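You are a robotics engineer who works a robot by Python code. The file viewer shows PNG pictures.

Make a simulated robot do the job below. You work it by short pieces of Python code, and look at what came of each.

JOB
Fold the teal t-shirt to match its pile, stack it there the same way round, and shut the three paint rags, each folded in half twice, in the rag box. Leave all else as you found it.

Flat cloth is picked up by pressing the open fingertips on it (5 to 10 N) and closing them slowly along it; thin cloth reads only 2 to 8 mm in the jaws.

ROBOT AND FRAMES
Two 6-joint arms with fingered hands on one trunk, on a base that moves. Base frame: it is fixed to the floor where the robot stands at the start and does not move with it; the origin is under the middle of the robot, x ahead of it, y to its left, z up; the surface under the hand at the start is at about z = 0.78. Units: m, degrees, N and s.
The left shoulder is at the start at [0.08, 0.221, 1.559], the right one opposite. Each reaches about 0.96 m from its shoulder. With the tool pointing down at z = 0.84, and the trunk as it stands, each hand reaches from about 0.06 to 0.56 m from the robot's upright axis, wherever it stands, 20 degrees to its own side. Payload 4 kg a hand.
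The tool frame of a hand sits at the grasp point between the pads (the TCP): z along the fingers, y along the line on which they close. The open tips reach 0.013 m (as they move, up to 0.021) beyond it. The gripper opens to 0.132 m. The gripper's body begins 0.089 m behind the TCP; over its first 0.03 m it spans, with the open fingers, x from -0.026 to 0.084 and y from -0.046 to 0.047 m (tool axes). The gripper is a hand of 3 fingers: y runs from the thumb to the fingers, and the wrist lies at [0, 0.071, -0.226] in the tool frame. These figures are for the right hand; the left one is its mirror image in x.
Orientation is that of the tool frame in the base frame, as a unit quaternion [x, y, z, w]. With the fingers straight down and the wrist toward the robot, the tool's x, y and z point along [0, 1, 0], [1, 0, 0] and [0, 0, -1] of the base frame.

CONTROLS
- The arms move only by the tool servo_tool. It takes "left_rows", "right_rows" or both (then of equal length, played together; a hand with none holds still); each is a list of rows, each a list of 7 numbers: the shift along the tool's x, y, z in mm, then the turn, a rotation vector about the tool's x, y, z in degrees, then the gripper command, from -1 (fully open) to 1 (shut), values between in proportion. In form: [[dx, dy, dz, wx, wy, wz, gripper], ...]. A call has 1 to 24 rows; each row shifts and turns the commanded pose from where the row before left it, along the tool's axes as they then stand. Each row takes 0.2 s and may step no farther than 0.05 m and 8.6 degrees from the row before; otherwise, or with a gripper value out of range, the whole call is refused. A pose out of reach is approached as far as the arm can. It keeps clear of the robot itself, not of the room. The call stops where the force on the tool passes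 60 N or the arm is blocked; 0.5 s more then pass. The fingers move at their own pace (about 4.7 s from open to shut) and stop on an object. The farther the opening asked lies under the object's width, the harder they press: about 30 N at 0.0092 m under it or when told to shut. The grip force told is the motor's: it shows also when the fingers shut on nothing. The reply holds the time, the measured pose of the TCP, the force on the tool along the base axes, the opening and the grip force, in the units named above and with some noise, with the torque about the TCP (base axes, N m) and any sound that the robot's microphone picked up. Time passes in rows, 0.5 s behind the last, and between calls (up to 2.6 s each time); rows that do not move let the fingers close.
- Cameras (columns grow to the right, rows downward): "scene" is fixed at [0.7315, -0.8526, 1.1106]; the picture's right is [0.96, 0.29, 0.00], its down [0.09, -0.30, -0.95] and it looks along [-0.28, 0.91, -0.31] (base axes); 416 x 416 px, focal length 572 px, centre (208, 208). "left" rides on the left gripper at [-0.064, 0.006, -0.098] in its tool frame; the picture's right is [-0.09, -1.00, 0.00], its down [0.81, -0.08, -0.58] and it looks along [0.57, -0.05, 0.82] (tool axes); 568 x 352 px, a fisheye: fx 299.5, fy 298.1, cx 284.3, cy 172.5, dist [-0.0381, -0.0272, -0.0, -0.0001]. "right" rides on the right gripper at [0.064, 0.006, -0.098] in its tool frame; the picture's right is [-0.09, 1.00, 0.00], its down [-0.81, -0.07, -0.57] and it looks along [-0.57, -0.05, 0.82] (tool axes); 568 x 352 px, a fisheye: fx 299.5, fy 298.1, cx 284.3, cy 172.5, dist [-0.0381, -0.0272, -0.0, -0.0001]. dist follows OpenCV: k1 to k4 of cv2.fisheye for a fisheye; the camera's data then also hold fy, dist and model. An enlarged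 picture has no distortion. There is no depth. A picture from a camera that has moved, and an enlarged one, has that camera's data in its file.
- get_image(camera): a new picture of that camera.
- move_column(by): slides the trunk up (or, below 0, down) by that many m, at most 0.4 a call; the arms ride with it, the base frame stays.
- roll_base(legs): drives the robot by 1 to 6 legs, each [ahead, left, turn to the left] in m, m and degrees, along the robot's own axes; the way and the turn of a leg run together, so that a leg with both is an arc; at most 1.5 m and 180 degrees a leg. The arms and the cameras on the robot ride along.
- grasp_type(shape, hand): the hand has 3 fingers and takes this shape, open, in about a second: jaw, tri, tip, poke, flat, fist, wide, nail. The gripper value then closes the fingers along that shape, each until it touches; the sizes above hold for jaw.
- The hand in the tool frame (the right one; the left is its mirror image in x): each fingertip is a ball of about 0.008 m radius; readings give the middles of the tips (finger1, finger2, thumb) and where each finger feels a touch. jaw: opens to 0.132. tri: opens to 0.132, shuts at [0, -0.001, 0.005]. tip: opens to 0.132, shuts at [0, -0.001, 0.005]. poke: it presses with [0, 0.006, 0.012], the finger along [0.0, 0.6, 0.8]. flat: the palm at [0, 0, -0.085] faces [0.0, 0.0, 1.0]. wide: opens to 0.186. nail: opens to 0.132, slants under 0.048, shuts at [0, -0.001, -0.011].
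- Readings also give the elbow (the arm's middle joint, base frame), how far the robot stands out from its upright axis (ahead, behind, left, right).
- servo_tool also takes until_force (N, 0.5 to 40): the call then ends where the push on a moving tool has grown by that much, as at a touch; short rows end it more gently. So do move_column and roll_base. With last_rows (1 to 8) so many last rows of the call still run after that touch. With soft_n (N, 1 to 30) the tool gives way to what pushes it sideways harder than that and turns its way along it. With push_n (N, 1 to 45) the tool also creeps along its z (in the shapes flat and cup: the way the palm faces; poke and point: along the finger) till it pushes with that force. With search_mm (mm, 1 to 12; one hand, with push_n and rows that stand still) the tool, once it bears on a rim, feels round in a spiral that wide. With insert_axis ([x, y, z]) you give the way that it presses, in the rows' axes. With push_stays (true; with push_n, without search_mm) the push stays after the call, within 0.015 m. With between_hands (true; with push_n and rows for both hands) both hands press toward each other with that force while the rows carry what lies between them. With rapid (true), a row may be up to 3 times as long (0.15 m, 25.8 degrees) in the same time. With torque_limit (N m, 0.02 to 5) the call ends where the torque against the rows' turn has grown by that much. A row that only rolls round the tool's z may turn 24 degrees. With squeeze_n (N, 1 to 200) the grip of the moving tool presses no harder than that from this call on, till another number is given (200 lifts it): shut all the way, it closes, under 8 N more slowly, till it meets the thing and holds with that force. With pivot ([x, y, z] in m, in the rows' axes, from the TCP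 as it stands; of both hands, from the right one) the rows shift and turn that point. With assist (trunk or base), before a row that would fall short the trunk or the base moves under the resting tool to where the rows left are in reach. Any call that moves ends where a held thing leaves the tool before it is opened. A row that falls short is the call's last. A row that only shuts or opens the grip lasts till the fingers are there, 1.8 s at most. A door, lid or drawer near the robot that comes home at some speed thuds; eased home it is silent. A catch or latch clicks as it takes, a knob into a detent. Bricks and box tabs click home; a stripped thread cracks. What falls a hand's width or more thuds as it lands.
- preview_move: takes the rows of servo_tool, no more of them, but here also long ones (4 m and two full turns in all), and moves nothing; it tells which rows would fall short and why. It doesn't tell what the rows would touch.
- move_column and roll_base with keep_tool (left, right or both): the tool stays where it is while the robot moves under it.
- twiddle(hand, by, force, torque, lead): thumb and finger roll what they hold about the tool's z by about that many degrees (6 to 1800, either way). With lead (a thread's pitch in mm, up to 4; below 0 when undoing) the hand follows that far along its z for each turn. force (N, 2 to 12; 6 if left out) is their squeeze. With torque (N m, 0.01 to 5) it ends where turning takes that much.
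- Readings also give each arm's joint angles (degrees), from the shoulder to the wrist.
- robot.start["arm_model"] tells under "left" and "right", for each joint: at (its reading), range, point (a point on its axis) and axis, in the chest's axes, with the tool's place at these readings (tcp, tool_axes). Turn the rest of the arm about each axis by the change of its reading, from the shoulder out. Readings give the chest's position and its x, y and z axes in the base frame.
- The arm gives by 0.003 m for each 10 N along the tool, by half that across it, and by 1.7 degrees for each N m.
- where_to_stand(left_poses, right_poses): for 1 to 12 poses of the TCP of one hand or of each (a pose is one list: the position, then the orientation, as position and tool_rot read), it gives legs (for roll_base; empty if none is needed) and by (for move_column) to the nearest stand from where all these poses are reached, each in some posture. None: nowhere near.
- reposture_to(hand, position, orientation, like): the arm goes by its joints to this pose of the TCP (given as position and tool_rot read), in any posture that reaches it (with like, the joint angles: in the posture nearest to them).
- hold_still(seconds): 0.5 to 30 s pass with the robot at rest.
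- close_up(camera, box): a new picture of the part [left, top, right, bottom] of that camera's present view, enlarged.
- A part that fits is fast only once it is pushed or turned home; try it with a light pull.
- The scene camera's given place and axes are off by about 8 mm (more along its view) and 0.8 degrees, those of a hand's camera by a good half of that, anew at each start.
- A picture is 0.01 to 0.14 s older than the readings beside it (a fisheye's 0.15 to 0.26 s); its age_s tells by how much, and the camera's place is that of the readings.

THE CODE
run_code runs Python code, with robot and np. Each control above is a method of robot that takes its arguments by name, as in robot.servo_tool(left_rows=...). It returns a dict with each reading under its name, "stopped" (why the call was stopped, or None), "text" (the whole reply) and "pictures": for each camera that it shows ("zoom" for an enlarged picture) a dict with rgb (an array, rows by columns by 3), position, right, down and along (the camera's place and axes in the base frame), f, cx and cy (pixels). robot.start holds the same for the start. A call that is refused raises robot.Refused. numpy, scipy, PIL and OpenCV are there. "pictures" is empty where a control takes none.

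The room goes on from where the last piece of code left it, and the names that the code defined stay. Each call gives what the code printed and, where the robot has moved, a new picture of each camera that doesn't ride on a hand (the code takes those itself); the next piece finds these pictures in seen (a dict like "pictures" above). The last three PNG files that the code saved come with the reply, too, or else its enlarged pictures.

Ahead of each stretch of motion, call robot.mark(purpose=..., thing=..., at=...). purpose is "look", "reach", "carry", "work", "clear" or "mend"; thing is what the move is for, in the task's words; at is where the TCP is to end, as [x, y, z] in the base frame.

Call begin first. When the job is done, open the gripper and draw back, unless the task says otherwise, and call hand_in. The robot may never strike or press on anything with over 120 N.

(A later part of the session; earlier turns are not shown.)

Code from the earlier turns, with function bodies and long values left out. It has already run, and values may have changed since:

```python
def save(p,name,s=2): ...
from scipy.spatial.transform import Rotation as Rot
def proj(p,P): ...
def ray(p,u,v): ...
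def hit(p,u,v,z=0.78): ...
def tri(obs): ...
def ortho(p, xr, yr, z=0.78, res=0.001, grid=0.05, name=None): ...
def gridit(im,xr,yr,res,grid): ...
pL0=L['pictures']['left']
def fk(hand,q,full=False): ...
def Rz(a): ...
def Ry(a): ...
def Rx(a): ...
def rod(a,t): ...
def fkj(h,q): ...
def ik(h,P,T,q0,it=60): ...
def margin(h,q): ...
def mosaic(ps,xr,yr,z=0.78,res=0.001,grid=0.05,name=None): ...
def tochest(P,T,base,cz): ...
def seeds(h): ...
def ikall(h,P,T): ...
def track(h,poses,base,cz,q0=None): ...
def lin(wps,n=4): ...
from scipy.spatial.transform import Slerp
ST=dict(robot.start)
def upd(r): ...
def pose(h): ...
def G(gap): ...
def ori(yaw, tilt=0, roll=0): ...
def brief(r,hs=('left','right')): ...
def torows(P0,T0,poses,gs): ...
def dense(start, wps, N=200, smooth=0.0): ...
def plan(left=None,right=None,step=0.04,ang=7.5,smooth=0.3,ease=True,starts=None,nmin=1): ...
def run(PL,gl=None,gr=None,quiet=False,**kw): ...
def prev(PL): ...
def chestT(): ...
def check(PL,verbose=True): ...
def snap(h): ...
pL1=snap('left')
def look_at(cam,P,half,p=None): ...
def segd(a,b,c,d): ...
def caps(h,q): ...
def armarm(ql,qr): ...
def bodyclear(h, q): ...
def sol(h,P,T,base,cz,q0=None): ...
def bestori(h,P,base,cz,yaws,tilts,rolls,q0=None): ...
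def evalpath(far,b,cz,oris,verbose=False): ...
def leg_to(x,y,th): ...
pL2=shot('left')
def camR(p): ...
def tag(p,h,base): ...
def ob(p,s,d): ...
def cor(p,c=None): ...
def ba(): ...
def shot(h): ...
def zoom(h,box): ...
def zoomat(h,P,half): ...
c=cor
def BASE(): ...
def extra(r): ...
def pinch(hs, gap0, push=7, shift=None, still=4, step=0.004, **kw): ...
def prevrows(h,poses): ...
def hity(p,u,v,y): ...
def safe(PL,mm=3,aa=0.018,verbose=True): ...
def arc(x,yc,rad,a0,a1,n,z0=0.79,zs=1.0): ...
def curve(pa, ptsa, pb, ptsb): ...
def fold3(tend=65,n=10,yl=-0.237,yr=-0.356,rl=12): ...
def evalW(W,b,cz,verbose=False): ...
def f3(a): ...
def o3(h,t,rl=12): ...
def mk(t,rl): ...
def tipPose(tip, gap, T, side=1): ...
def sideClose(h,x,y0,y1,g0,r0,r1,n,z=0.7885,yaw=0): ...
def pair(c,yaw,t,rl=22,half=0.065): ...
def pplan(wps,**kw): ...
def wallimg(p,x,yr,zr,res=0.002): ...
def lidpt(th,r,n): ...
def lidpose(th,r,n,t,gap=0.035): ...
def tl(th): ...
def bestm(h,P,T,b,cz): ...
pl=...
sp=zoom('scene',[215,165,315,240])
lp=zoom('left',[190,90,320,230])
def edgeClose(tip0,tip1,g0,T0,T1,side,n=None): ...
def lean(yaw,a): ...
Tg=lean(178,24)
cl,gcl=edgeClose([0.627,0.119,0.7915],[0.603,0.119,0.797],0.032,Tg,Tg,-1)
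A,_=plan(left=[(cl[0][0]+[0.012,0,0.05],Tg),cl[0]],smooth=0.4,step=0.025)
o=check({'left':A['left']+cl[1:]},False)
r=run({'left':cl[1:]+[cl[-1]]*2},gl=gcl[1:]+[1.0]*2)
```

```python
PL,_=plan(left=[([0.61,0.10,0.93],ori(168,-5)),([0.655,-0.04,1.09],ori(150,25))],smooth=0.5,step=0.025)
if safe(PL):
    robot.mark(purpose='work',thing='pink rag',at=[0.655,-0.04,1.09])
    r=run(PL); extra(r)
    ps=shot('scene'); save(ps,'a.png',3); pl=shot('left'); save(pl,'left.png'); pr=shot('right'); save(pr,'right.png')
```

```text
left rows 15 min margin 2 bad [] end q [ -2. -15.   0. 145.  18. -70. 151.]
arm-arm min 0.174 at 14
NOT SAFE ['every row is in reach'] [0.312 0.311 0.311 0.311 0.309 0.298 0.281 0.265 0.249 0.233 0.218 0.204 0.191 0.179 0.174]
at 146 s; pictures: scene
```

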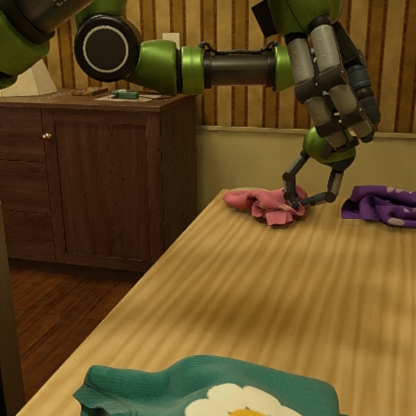

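```python
PL,_=plan(left=[([0.62,0.09,0.93],ori(168,-8)),([0.69,-0.05,1.09],ori(150,14))],smooth=0.5,step=0.025)
if safe(PL):
    robot.mark(purpose='work',thing='pink rag',at=[0.69,-0.05,1.09])
    r=run(PL); extra(r)
    ps=shot('scene'); save(ps,'a.png',3); pl=shot('left'); save(pl,'left.png'); pr=shot('right'); save(pr,'right.png')
```

```text
left rows 16 min margin 11 bad [] end q [ -4.  -1.   0. 136.  16. -85. 157.]
arm-arm min 0.162 at 15
t=149.7 stopped=None
  left p=[0.6888, -0.0506, 1.0906] F=[0.9, 0.0, -0.2] gap=0.0081 gf=29.7 q=[-3.8, -1.3, 0.0, 137.4, 15.9, -85.3, 157.2]
  >> ['stops so far: 1']
at 151 s; pictures: scene, a.png, left.png, right.png
```

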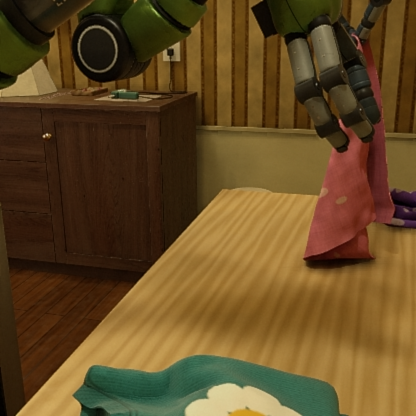

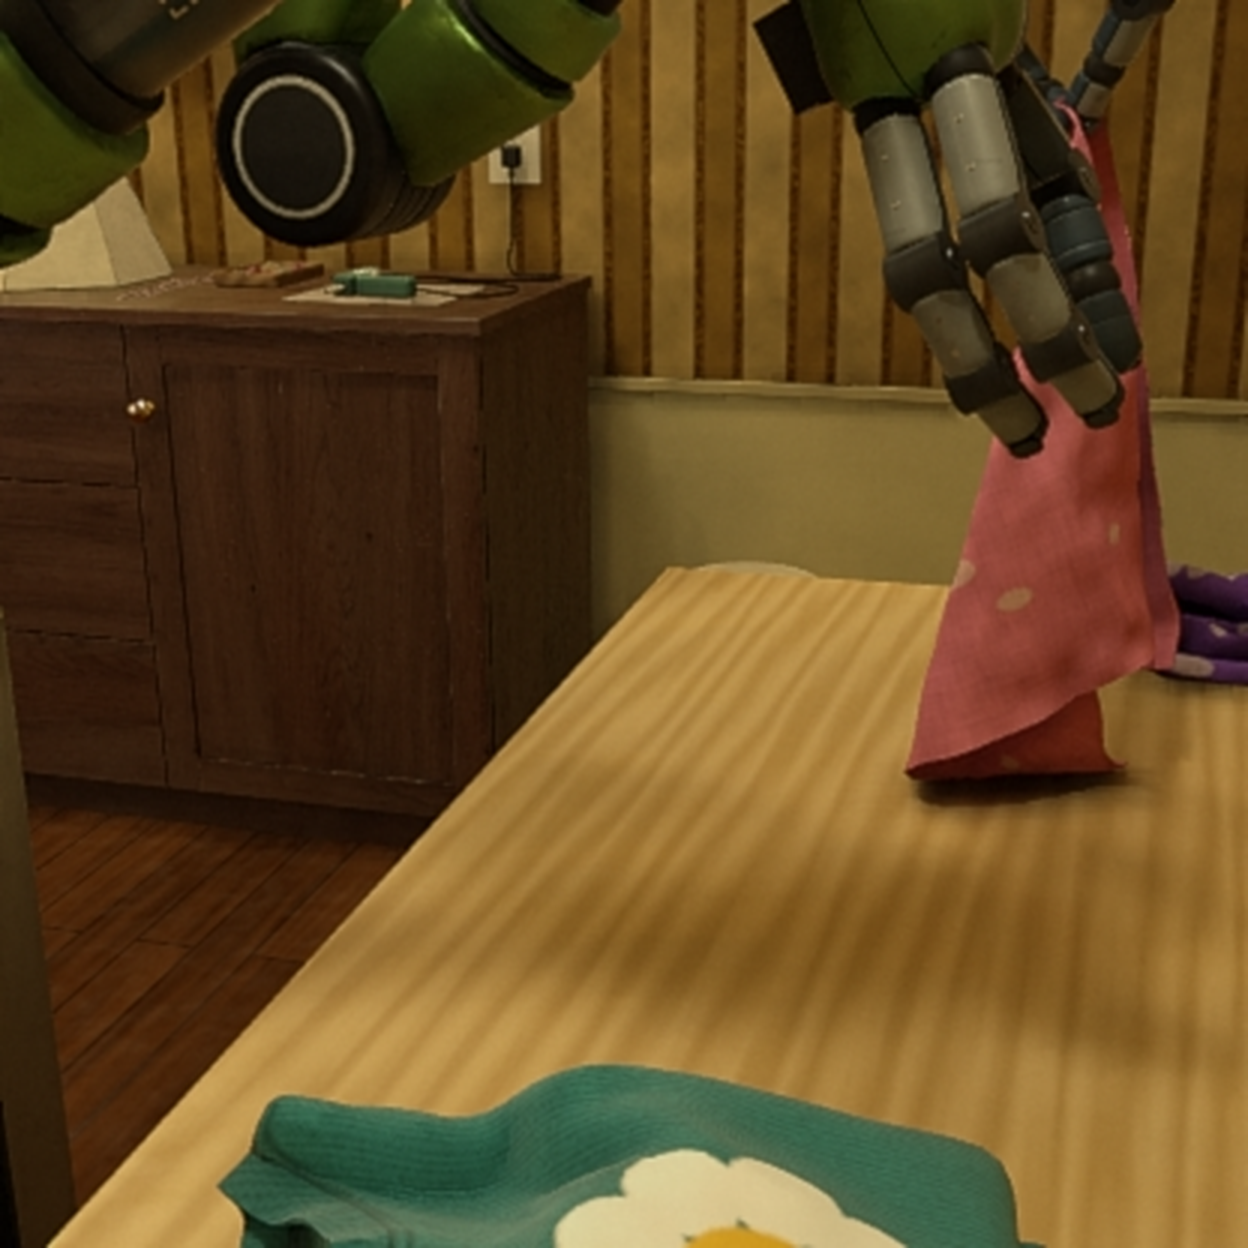

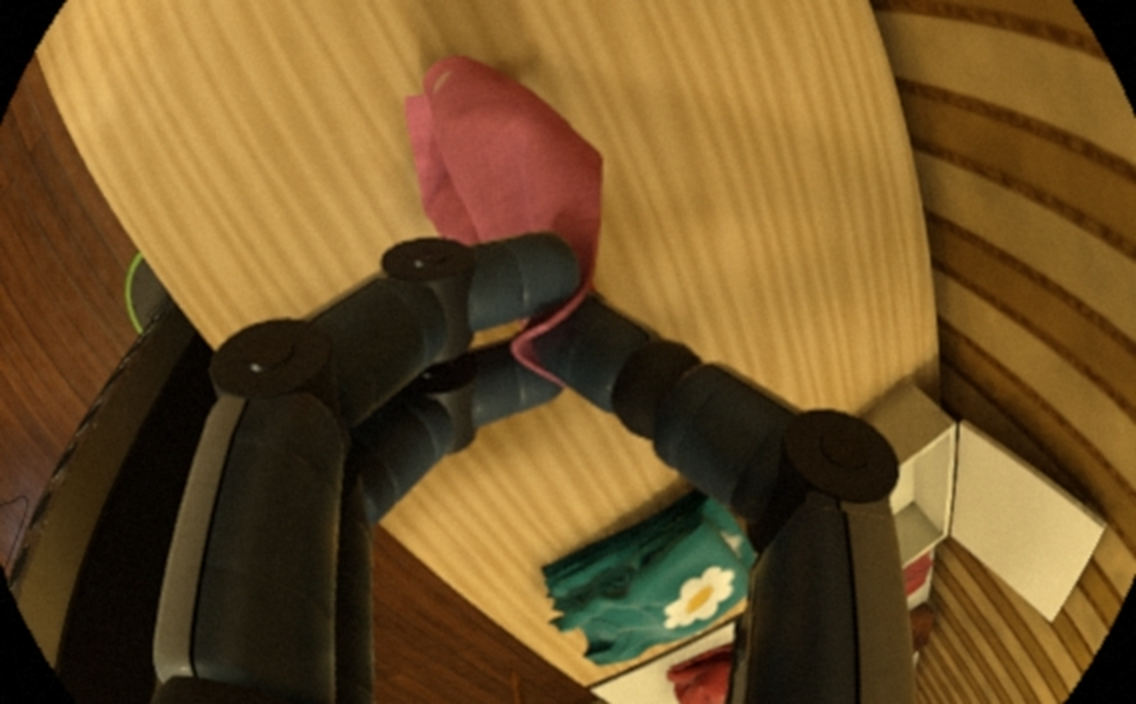

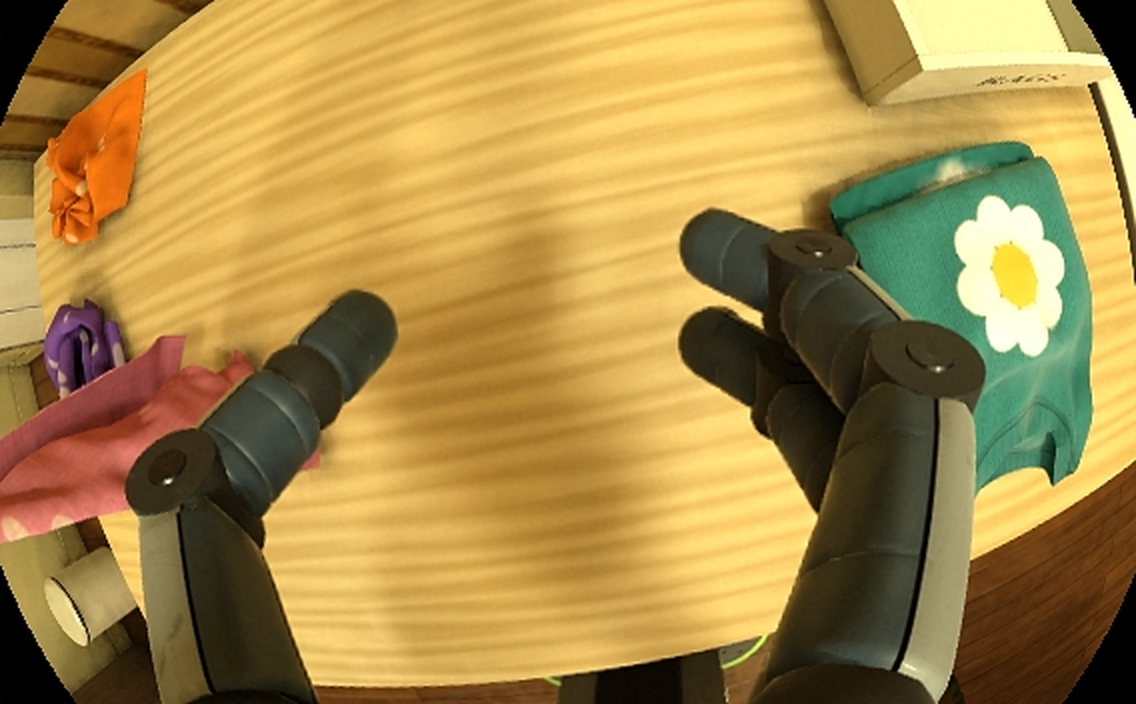

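```python
sz=zoom('scene',[280,150,416,286]); rz=zoom('right',[0,130,180,300]); lz=zoom('left',[180,15,330,140])
save(sz,'a.png'); save(rz,'b.png'); save(lz,'c.png')
```

```text
at 152 s; pictures: a.png, b.png, c.png
```

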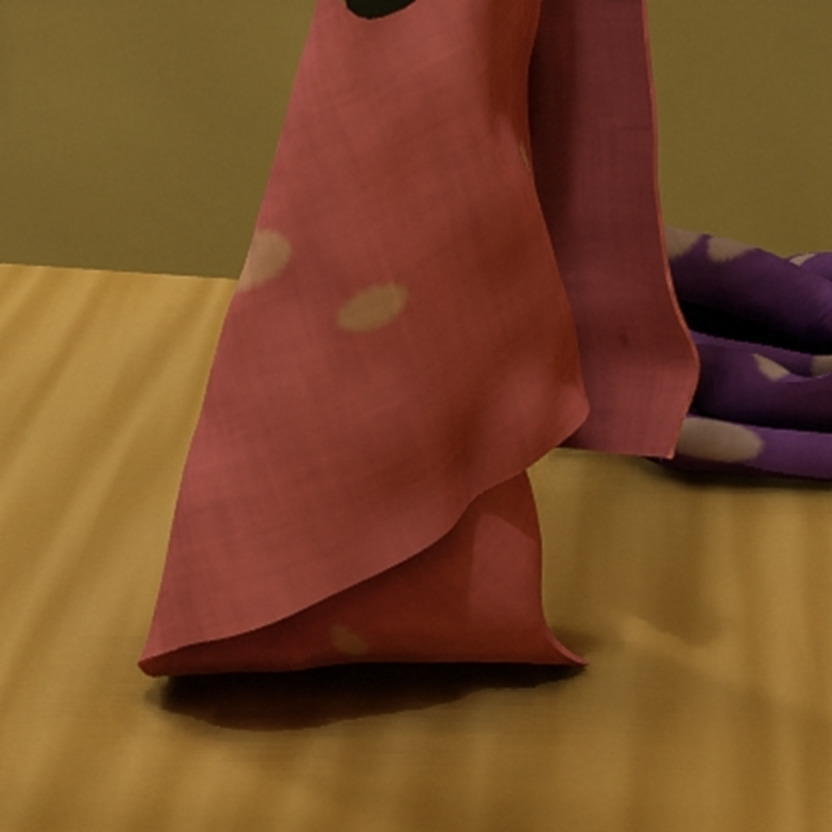

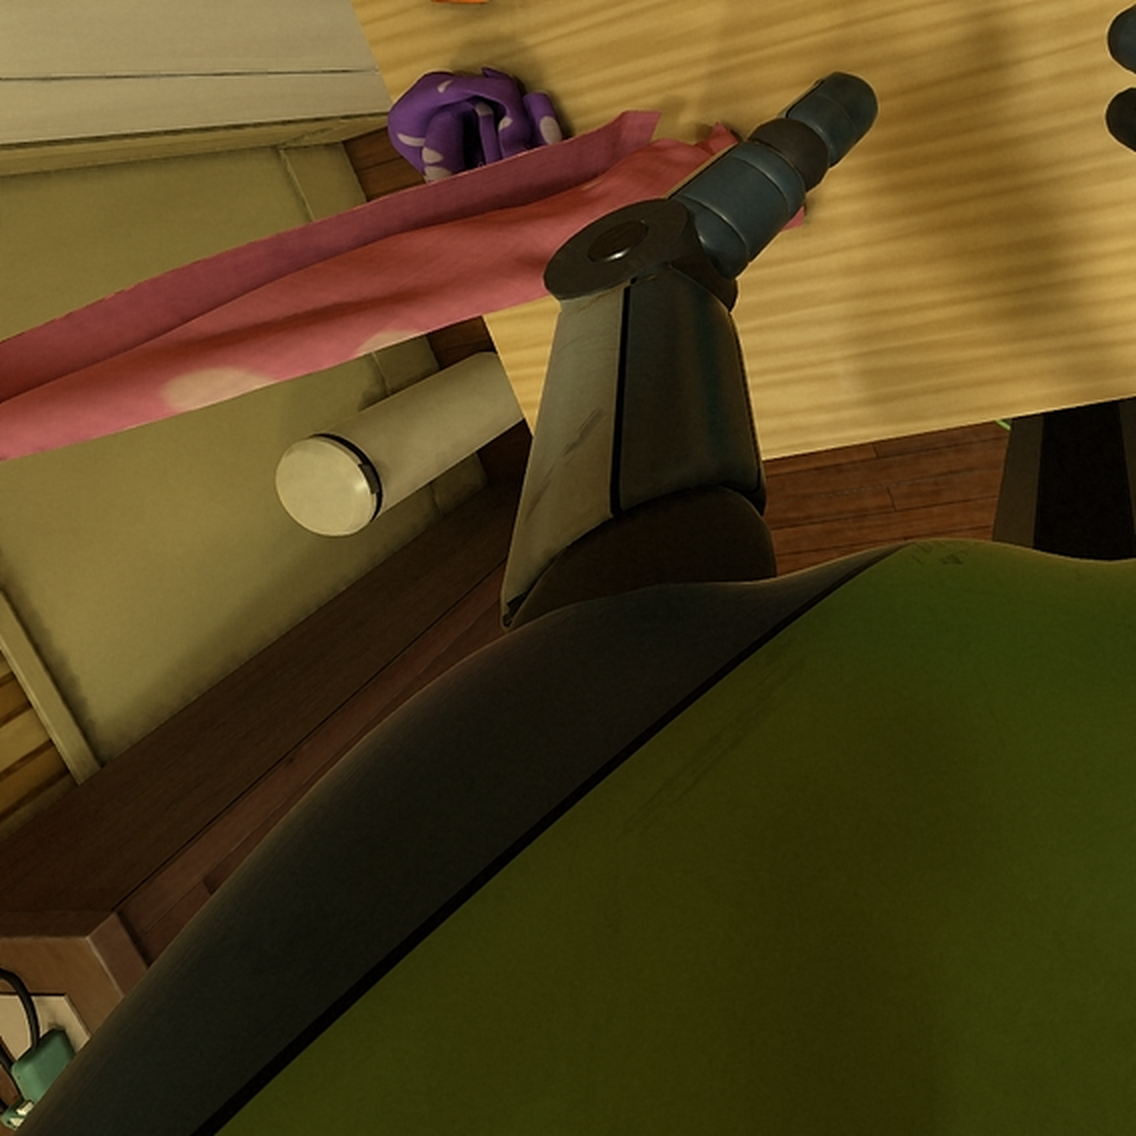

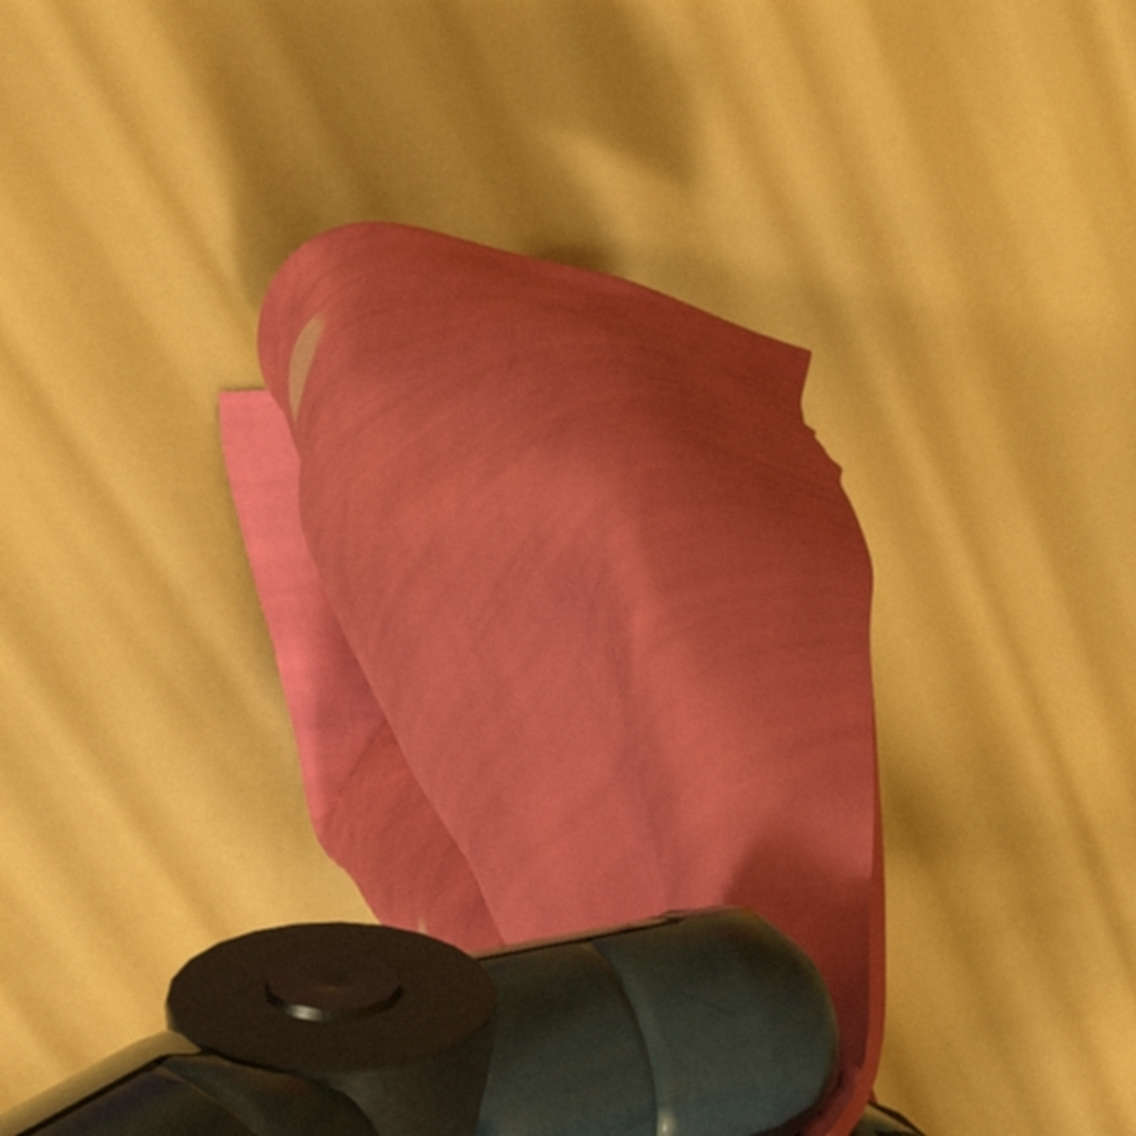

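```python
D,res=tri([(sz,335,228.5),(rz,330,56),(lz,405,175.5)]); print('D',D,res,'dist to TCP',np.linalg.norm(D-pose('left')[0]))
print('edge AD'); curve(sz,[(348,185),(333,145),(325,50)],rz,np.array([(660,112),(622,112),(600,128),(500,160),(400,195),(200,262),(0,340)])/2)
print('front fold',tri([(sz,294,205),(rz,330,69)]))
print('bottom R',tri([(sz,293,332),(rz,359,61)]), 'bottom L',tri([(sz,70,332),(rz,402,112)]))
print('C',hit(lz,110,196,0.782))
```

```text
D [ 0.7517 -0.0462  0.8354] [0.0019347006315097682, 0.002830902077549343, 0.004560498099963945] dist to TCP 0.26282940814852496
edge AD
[ 0.7541 -0.0335  0.852 ] 0.0002
[ 0.7454 -0.0872  0.8868] 0.0001
[ 0.7387 -0.0905  0.9297] 0.0
front fold (array([ 0.7307, -0.0484,  0.845 ]), [0.0002390915724297027, 0.00023909157242961706])
bottom R (array([ 0.7348, -0.0399,  0.778 ]), [0.00043873765251846745, 0.00043873765251852546]) bottom L (array([ 0.6358, -0.0968,  0.7902]), [0.0003133476507334985, 0.0003133476507336577])
C [ 0.6621 -0.0117  0.782 ]
at 152 s; pictures: none, as the robot has not moved
```

```python
print(tri([(sz,335,228.5),(lz,405,175.5)]),tri([(sz,335,228.5),(rz,330,56)]),tri([(sz,348,185),(lz,436,290)]))
b=BASE(); cz=ST['chest position'][2]; print(b,cz)
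path=lambda y:[[0.69,y,1.09],[0.66,y,1.05],[0.80,y,0.91],[0.675,y,0.80]]
for yaw in (15,30,45,60):
    print('left',yaw,[[bestm('left',P,ori(yaw,t),b,cz) for P in path(-0.08)] for t in (35,50,65)])
for yaw in (-15,-45,-135,-160):
    print('right',yaw,[[bestm('right',P,ori(yaw,t),b,cz) for P in path(-0.33)] for t in ((35,50,65) if yaw>-90 else (10,25,40))])
print('grasp D')
for yaw in (0,180):
  for az in (0,-25,-50):
    print(yaw,az,[bestm('right',[0.68,-0.11,0.86],Rz(az)@ori(yaw,0,rl),b,cz) for rl in (30,45,60,75)])
```

```text
(array([ 0.7532, -0.0465,  0.8351]), [0.003187079901328895, 0.0031870799013291678]) (array([ 0.7496, -0.0438,  0.8335]), [0.00048396240705812896, 0.00048396240705810993]) (array([ 0.7496, -0.0774,  0.8654]), [0.0037425157305451882, 0.0037425157305454536])
(np.float64(0.2021), np.float64(-0.2189), 0.5) 1.4507
left 15 [[-87, -59, 9, 25], [-20, 2, 26, 36], [7, 9, 47, 30]]
left 30 [[-59, -36, 14, 29], [-1, 8, 31, 33], [7, 9, 47, 27]]
left 45 [[-30, -10, 20, 35], [8, 9, 36, 30], [8, 9, 47, 25]]
left 60 [[-1, 6, 27, 39], [8, 9, 43, 28], [8, 10, 48, 23]]
right -15 [[-82, -56, 10, 26], [-18, 2, 27, 37], [8, 9, 46, 33]]
right -45 [[-25, -5, 21, 37], [9, 9, 38, 32], [8, 9, 47, 28]]
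right -135 [[14, 13, 36, 41], [9, 9, 45, 32], [8, 9, 47, 28]]
right -160 [[-6, -9, 3, -6], [-5, -12, 3, -40], [-14, -34, -5, 32]]
grasp D
0 0 [3, 6, 8, 4]
0 -25 [18, 24, 28, 29]
0 -50 [38, 43, 46, 46]
180 0 [-99, 24, -12, 24]
180 -25 [38, 42, 47, 30]
180 -50 [33, 38, 15, 47]
at 152 s; pictures: none, as the robot has not moved
```

```python
Tr=Rz(-30)@ori(0,0,55)
PL,_=plan(left=[([0.715,-0.05,1.10],ori(95,42)),([0.725,-0.05,1.105],ori(40,57))],right=[([0.68,-0.30,0.96],Rz(-25)@ori(-38,15,22)),([0.635,-0.225,0.915],Tr)],smooth=0.5,step=0.03,ang=6.5)
if safe(PL):
    robot.mark(purpose='reach',thing='pink rag second corner',at=[0.635,-0.225,0.915])
    r=run(PL,gr=G(0.05)); extra(r)
    r=upd(robot.hold_still(seconds=1.0))
    ps=shot('scene'); save(ps,'a.png',3); pl=shot('left'); save(pl,'left.png'); pr=shot('right'); save(pr,'right.png')
```

```text
left rows 20 min margin 9 bad [] end q [  -2.   -5.    0.  136.   25. -105.   41.]
right rows 20 min margin 13 bad [] end q [  -3.   -8.    0.  100.   64. -102.   20.]
arm-arm min 0.163 at 0
t=157.2 stopped=None
  left p=[0.7254, -0.0503, 1.1048] F=[1.4, 0.2, 0.4] gap=0.0066 gf=29.6 q=[-1.6, -5.0, 0.0, 136.8, 24.9, -105.5, 41.1]
  right p=[0.6349, -0.2253, 0.9155] F=[0.0, -2.8, 2.7] gap=0.0495 gf=0.0 q=[-3.0, -9.0, 0.0, 100.5, 63.8, -101.6, 19.9]
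  >> ['stops so far: 1']
at 158 s; pictures: scene, a.png, left.png, right.png
```

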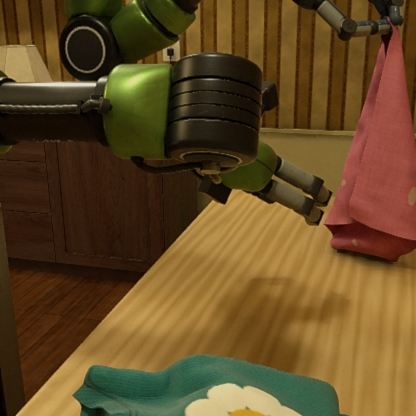

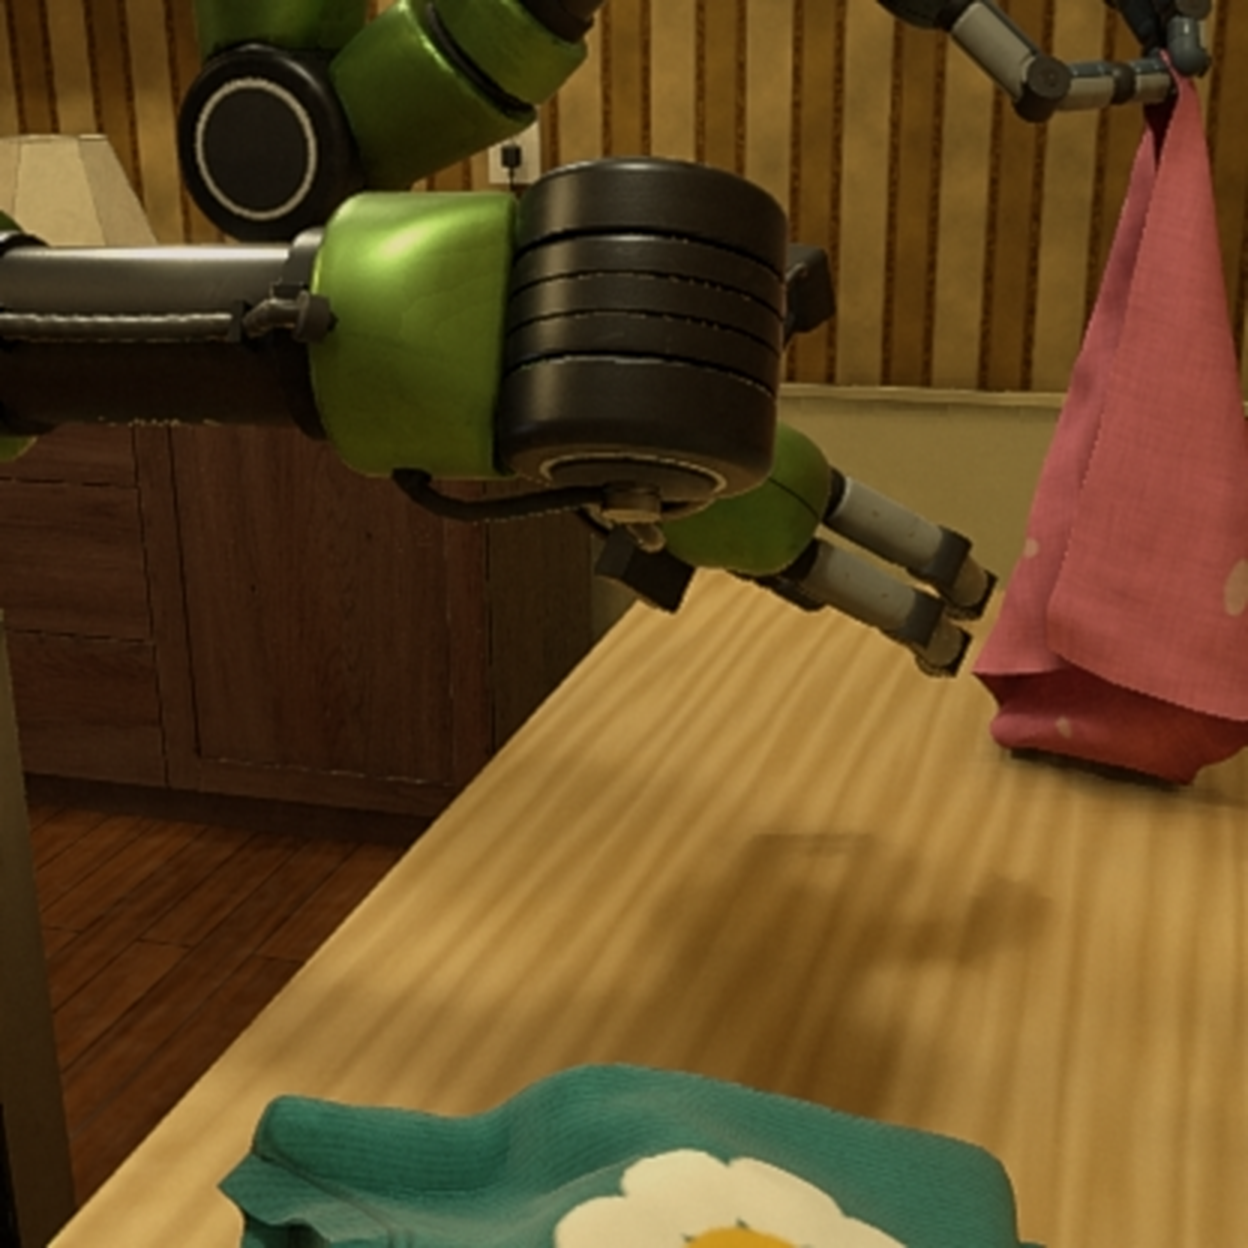

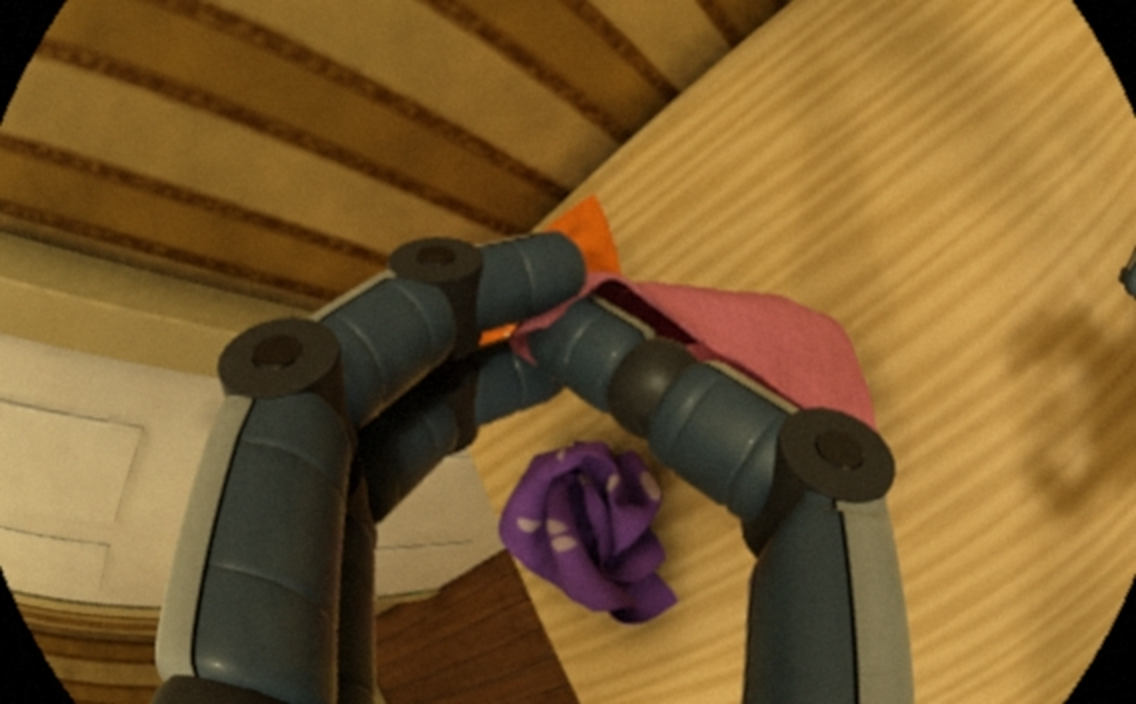

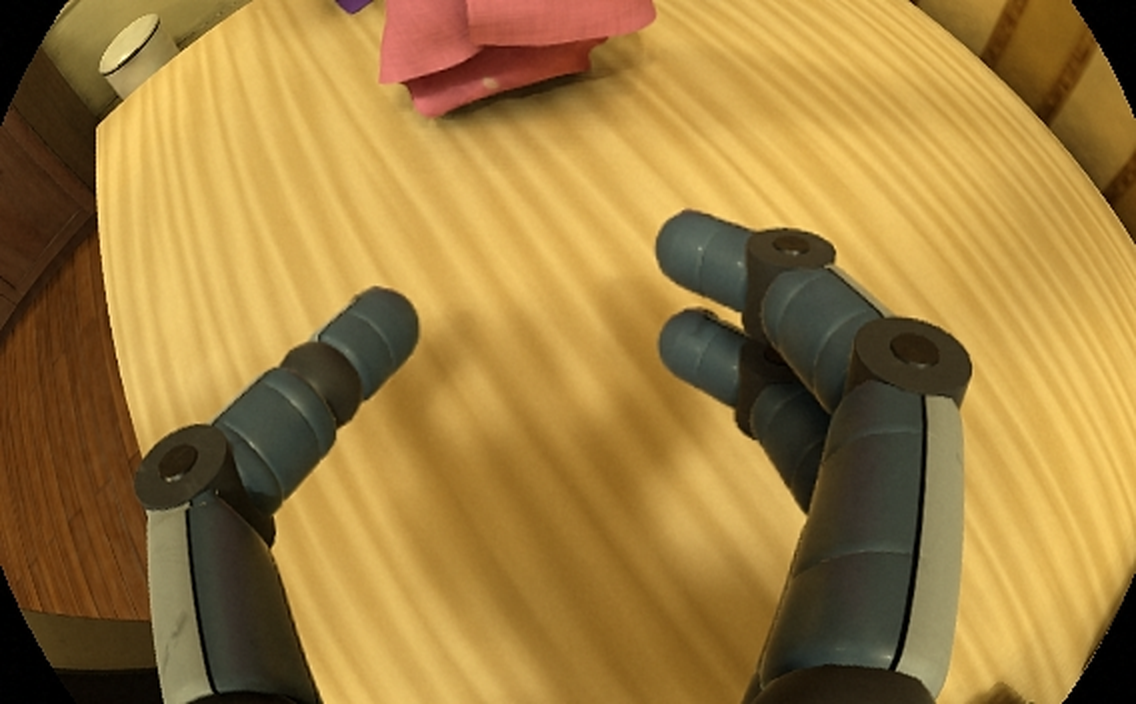

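```python
sz=zoom('scene',[305,160,416,271]); rz=zoom('right',[170,0,340,70]); lz=zoom('left',[320,120,460,260])
save(sz,'a.png'); save(rz,'b.png'); save(lz,'c.png')
```

```text
at 158 s; pictures: a.png, b.png, c.png
```

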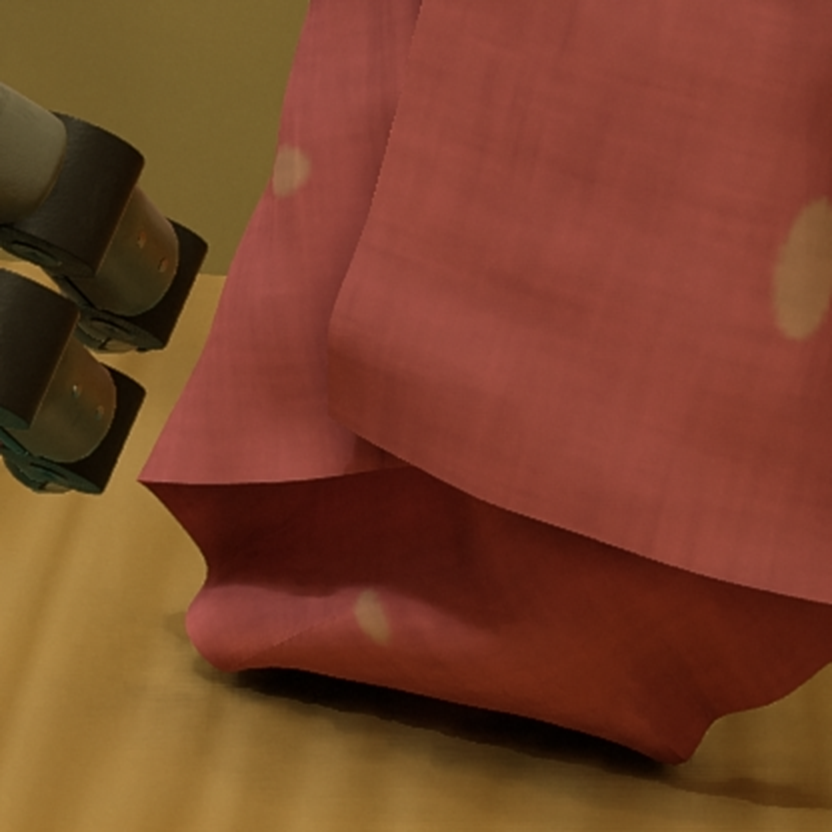

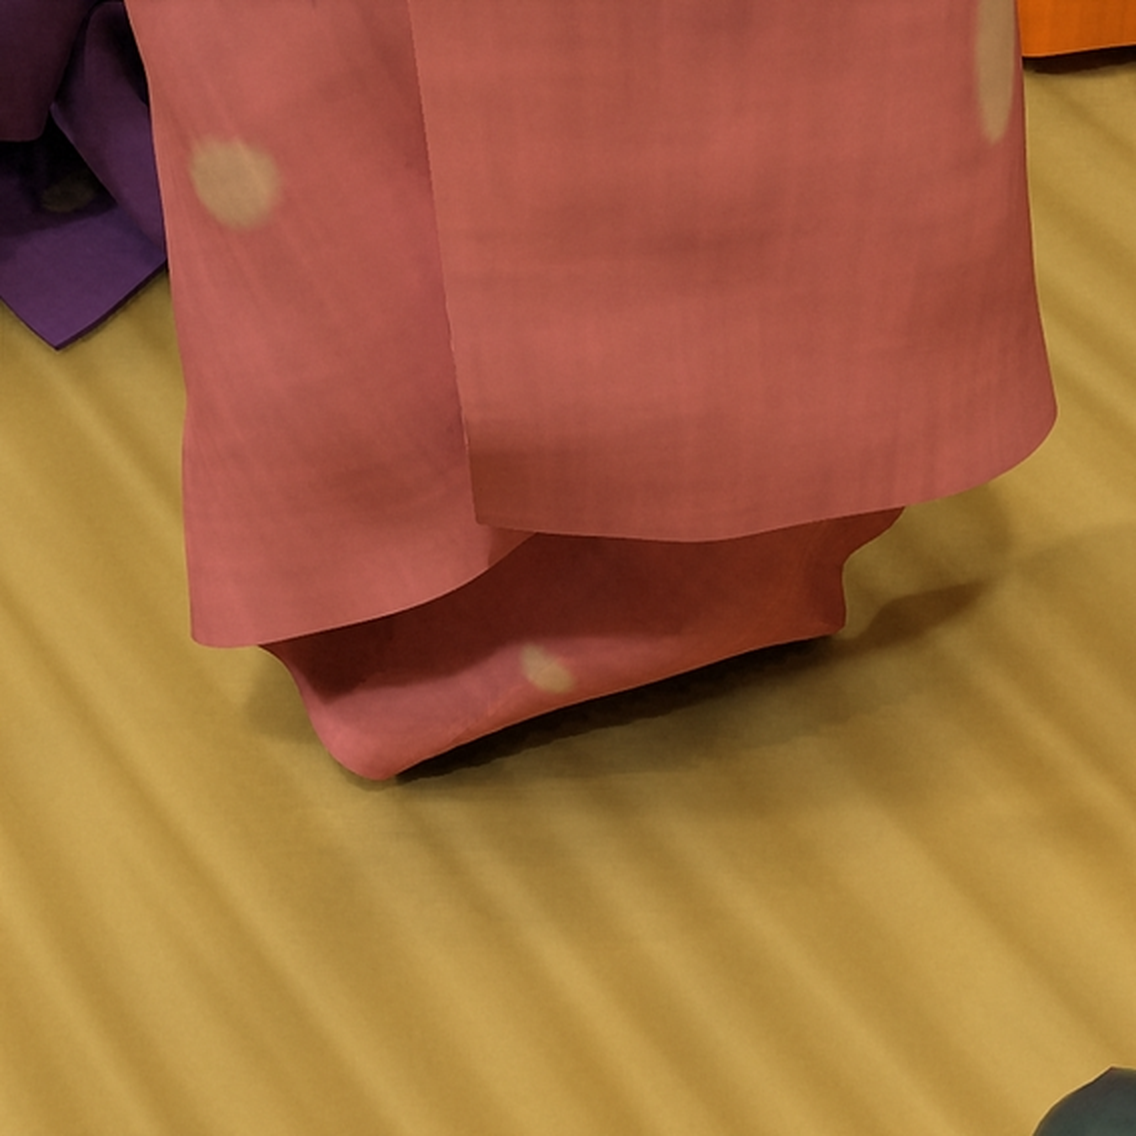

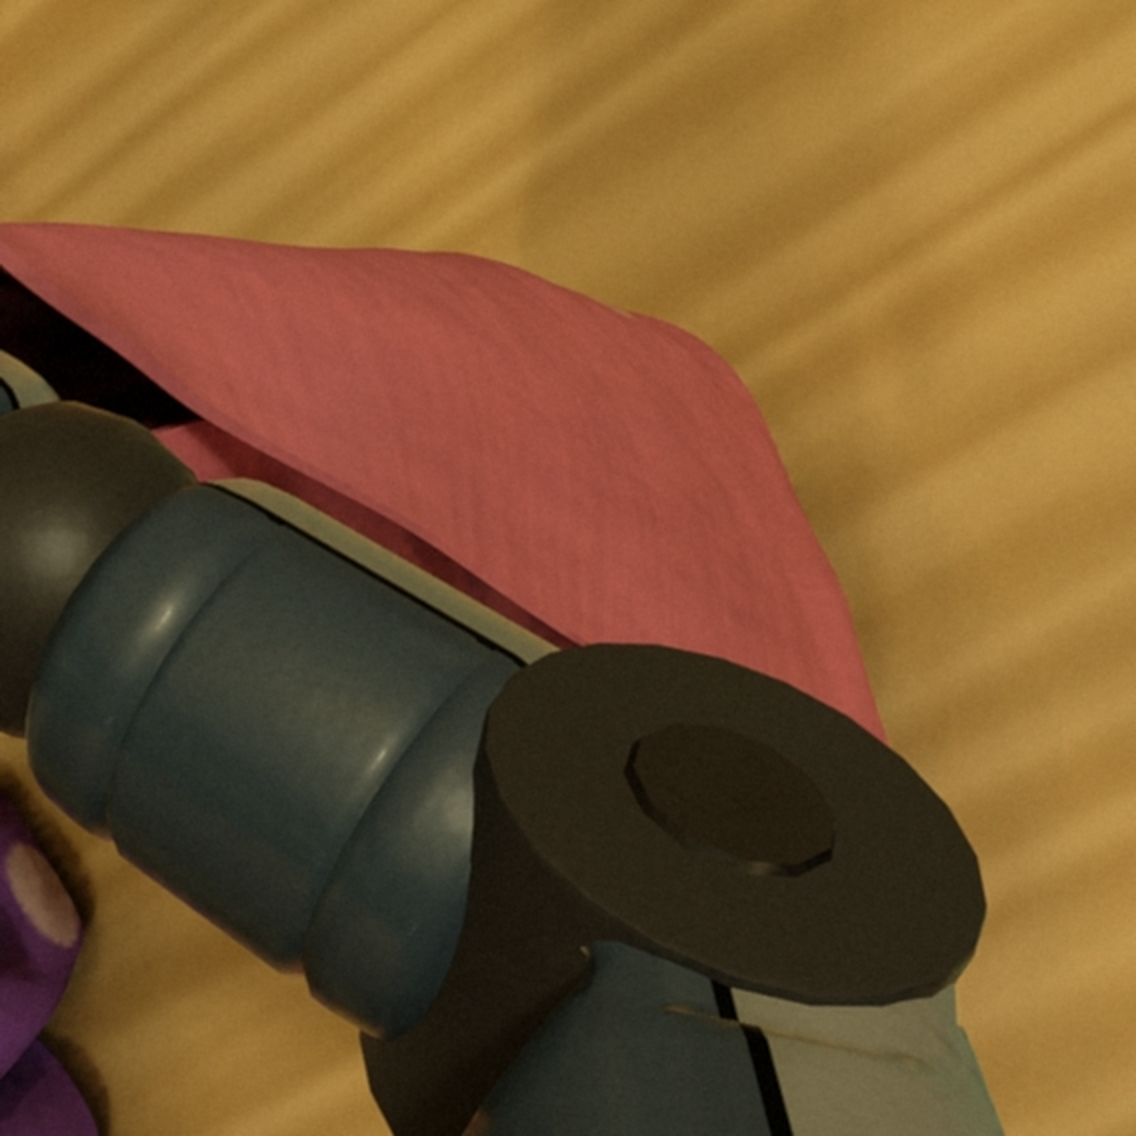

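```python
D,res=tri([(sz,166,207.5),(rz,239,261)]); print('D',D,res,np.linalg.norm(D-pose('left')[0]))
print('edge DA'); curve(sz,[(164,172),(180,115),(197,55)],rz,np.array([(478,522),(467,440),(450,330),(430,180),(408,0)])/2)
print('bottom edge'); curve(sz,[(205,233),(245,250),(320,276),(410,301)],rz,np.array([(478,522),(600,535),(700,542),(800,525),(900,506),(1000,470),(1050,430)])/2)
print('inner bottom edge'); curve(sz,[(70,240),(120,242),(170,237),(200,233)],rz,np.array([(192,638),(230,647),(300,638),(400,612),(480,575),(535,533)])/2)
print('spot',tri([(sz,145,85),(rz,117,91)]))
```

```text
D [ 0.6943 -0.0584  0.8476] [3.177652255115632e-05, 3.177652255112995e-05] 0.2591262908191408
edge DA
[ 0.6931 -0.0661  0.8641] 0.0
[ 0.6973 -0.0628  0.8856] 0.0
[ 0.702  -0.0599  0.9085] 0.0002
bottom edge
[ 0.7093 -0.0604  0.8393] 0.0001
[ 0.7245 -0.0736  0.8385] 0.0
[ 0.7516 -0.0791  0.833 ] 0.0001
[ 0.7835 -0.0755  0.825 ] 0.0001
inner bottom edge
[ 0.6546 -0.012   0.8147] 0.0
[ 0.6765 -0.0381  0.8249] 0.0001
[ 0.6963 -0.0515  0.8336] 0.0002
[ 0.7064 -0.0503  0.8351] 0.0009
spot (array([ 0.6823, -0.0358,  0.889 ]), [5.4964926802290035e-05, 5.496492680228265e-05])
at 158 s; pictures: none, as the robot has not moved
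```

```python
Tg=Rz(15)@ori(-90,70)
pre=tipPose([0.655,-0.056,0.868],0.035,Tg,-1)
PL,_=plan(right=[([0.61,-0.14,0.89],Rz(0)@ori(-62,58,10)),pre],smooth=0.5,step=0.025)
print(pre[0])
if safe(PL):
    robot.mark(purpose='reach',thing='pink rag second corner',at=[0.712,-0.07,0.868])
    r=run(PL,gr=G(0.035)); extra(r); print(ST['right_fingertips'])
    pr=shot('right'); save(pr,'right.png'); sz=zoom('scene',[305,160,416,271]); save(sz,'a.png'); rz=zoom('right',[150,20,340,210]); save(rz,'b.png')
```

```text
[ 0.658  -0.0816  0.8694]
right rows 11 min margin 18 bad [] end q [-50.  -8.   0.  83.  92.  -6.  10.]
arm-arm min 0.149 at 6
NOT SAFE ["right hand would fall short: row 11 (row 11: the arm can't take that pose from this posture; short by 0.007 m and 2.0 degrees; another posture of the arm reaches the last pose; with assist the robot looks for a place from which the rows are in reach)"] [0.192 0.188 0.179 0.169 0.161 0.154 0.149 0.15  0.155 0.16  0.163]
at 158 s; pictures: scene
```

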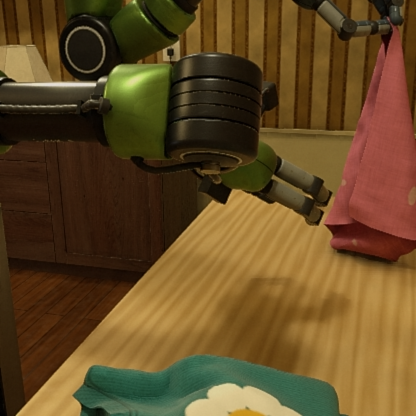

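```python
for az in (10,20,30):
    for t in (45,55,65):
        for yw in (-90,-75):
            Tg=Rz(az)@ori(yw,t); pre=tipPose([0.655,-0.056,0.868],0.035,Tg,-1); fin=tipPose([0.712,-0.058,0.868],0.035,Tg,-1)
            PL,_=plan(right=[pre,fin],smooth=0,step=0.025); o=check(PL,False)['right']
            print(az,t,yw,round(min(abs(q[5]) for q in o)),np.round(o[-1]),round(min(armarm(np.array(ST['left_joint angles']),q) for q in o),2))
```

```text
10 45 -90 34 [-41.   1.   0.  87.  27. -36.  90.] 0.08
10 45 -75 47 [-40.   4.   0.  87.  25. -48.  80.] 0.06
10 55 -90 21 [-43.  -1.   0.  85.  29. -23.  82.] 0.11
10 55 -75 34 [-43.   0.   0.  87.  24. -36.  75.] 0.09
10 65 -90 7 [-45.  -2.   0.  80.  45. -10.  59.] 0.13
10 65 -75 20 [-45.  -2.   0.  83.  24. -22.  69.] 0.12
20 45 -90 41 [-37.   2.   0.  87.  41. -44.  71.] 0.08
20 45 -75 53 [-36.   4.   0.  87.  35. -55.  64.] 0.07
20 55 -90 29 [-38.  -1.   0.  85.  50. -33.  56.] 0.11
20 55 -75 41 [-38.   1.   0.  86.  39. -43.  55.] 0.1
20 65 -90 18 [-39.  -3.   0.  80.  71. -24.  29.] 0.13
20 65 -75 28 [-39.  -2.   0.  83.  48. -32.  40.] 0.12
30 45 -90 51 [-32.   4.   0.  84.  50. -54.  57.] 0.08
30 45 -75 62 [-32.   6.   0.  84.  42. -64.  52.] 0.07
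30 55 -90 42 [-32.   1.   0.  83.  60. -45.  42.] 0.11
30 55 -75 51 [-33.   2.   0.  84.  48. -53.  40.] 0.1
30 65 -90 34 [-32.  -1.   0.  79.  75. -39.  20.] 0.13
30 65 -75 40 [-33.  -0.   0.  82.  58. -44.  24.] 0.12
at 158 s; pictures: none, as the robot has not moved
```

```python
Tg=Rz(20)@ori(-90,56)
pre=tipPose([0.660,-0.056,0.870],0.035,Tg,-1)
PL,_=plan(right=[([0.62,-0.14,0.89],Rz(0)@ori(-58,48,18)),pre],smooth=0.5,step=0.025)
if safe(PL):
    robot.mark(purpose='reach',thing='pink rag second corner',at=[0.712,-0.07,0.868])
    r=run(PL,gr=G(0.035)); extra(r); print(ST['right_fingertips'])
    pr=shot('right'); save(pr,'right.png'); sz=zoom('scene',[305,160,416,271]); save(sz,'a.png'); rz=zoom('right',[150,20,340,210]); save(rz,'b.png')
```

```text
right rows 10 min margin 18 bad [] end q [-44.  -7.   0.  91.  45. -28.  63.]
arm-arm min 0.128 at 9
t=160.8 stopped=None
  right p=[0.6663, -0.0812, 0.8716] F=[0.6, -3.1, 1.5] gap=0.0351 gf=0.2 q=[-44.2, -7.3, 0.0, 90.9, 44.1, -27.4, 63.5]
  >> ['stops so far: 1']
[[0.0115, 0.0253, 0.0044], [-0.0121, 0.0258, 0.006], [-0.0006, -0.0277, 0.0035]]
at 161 s; pictures: scene, right.png, a.png, b.png
```

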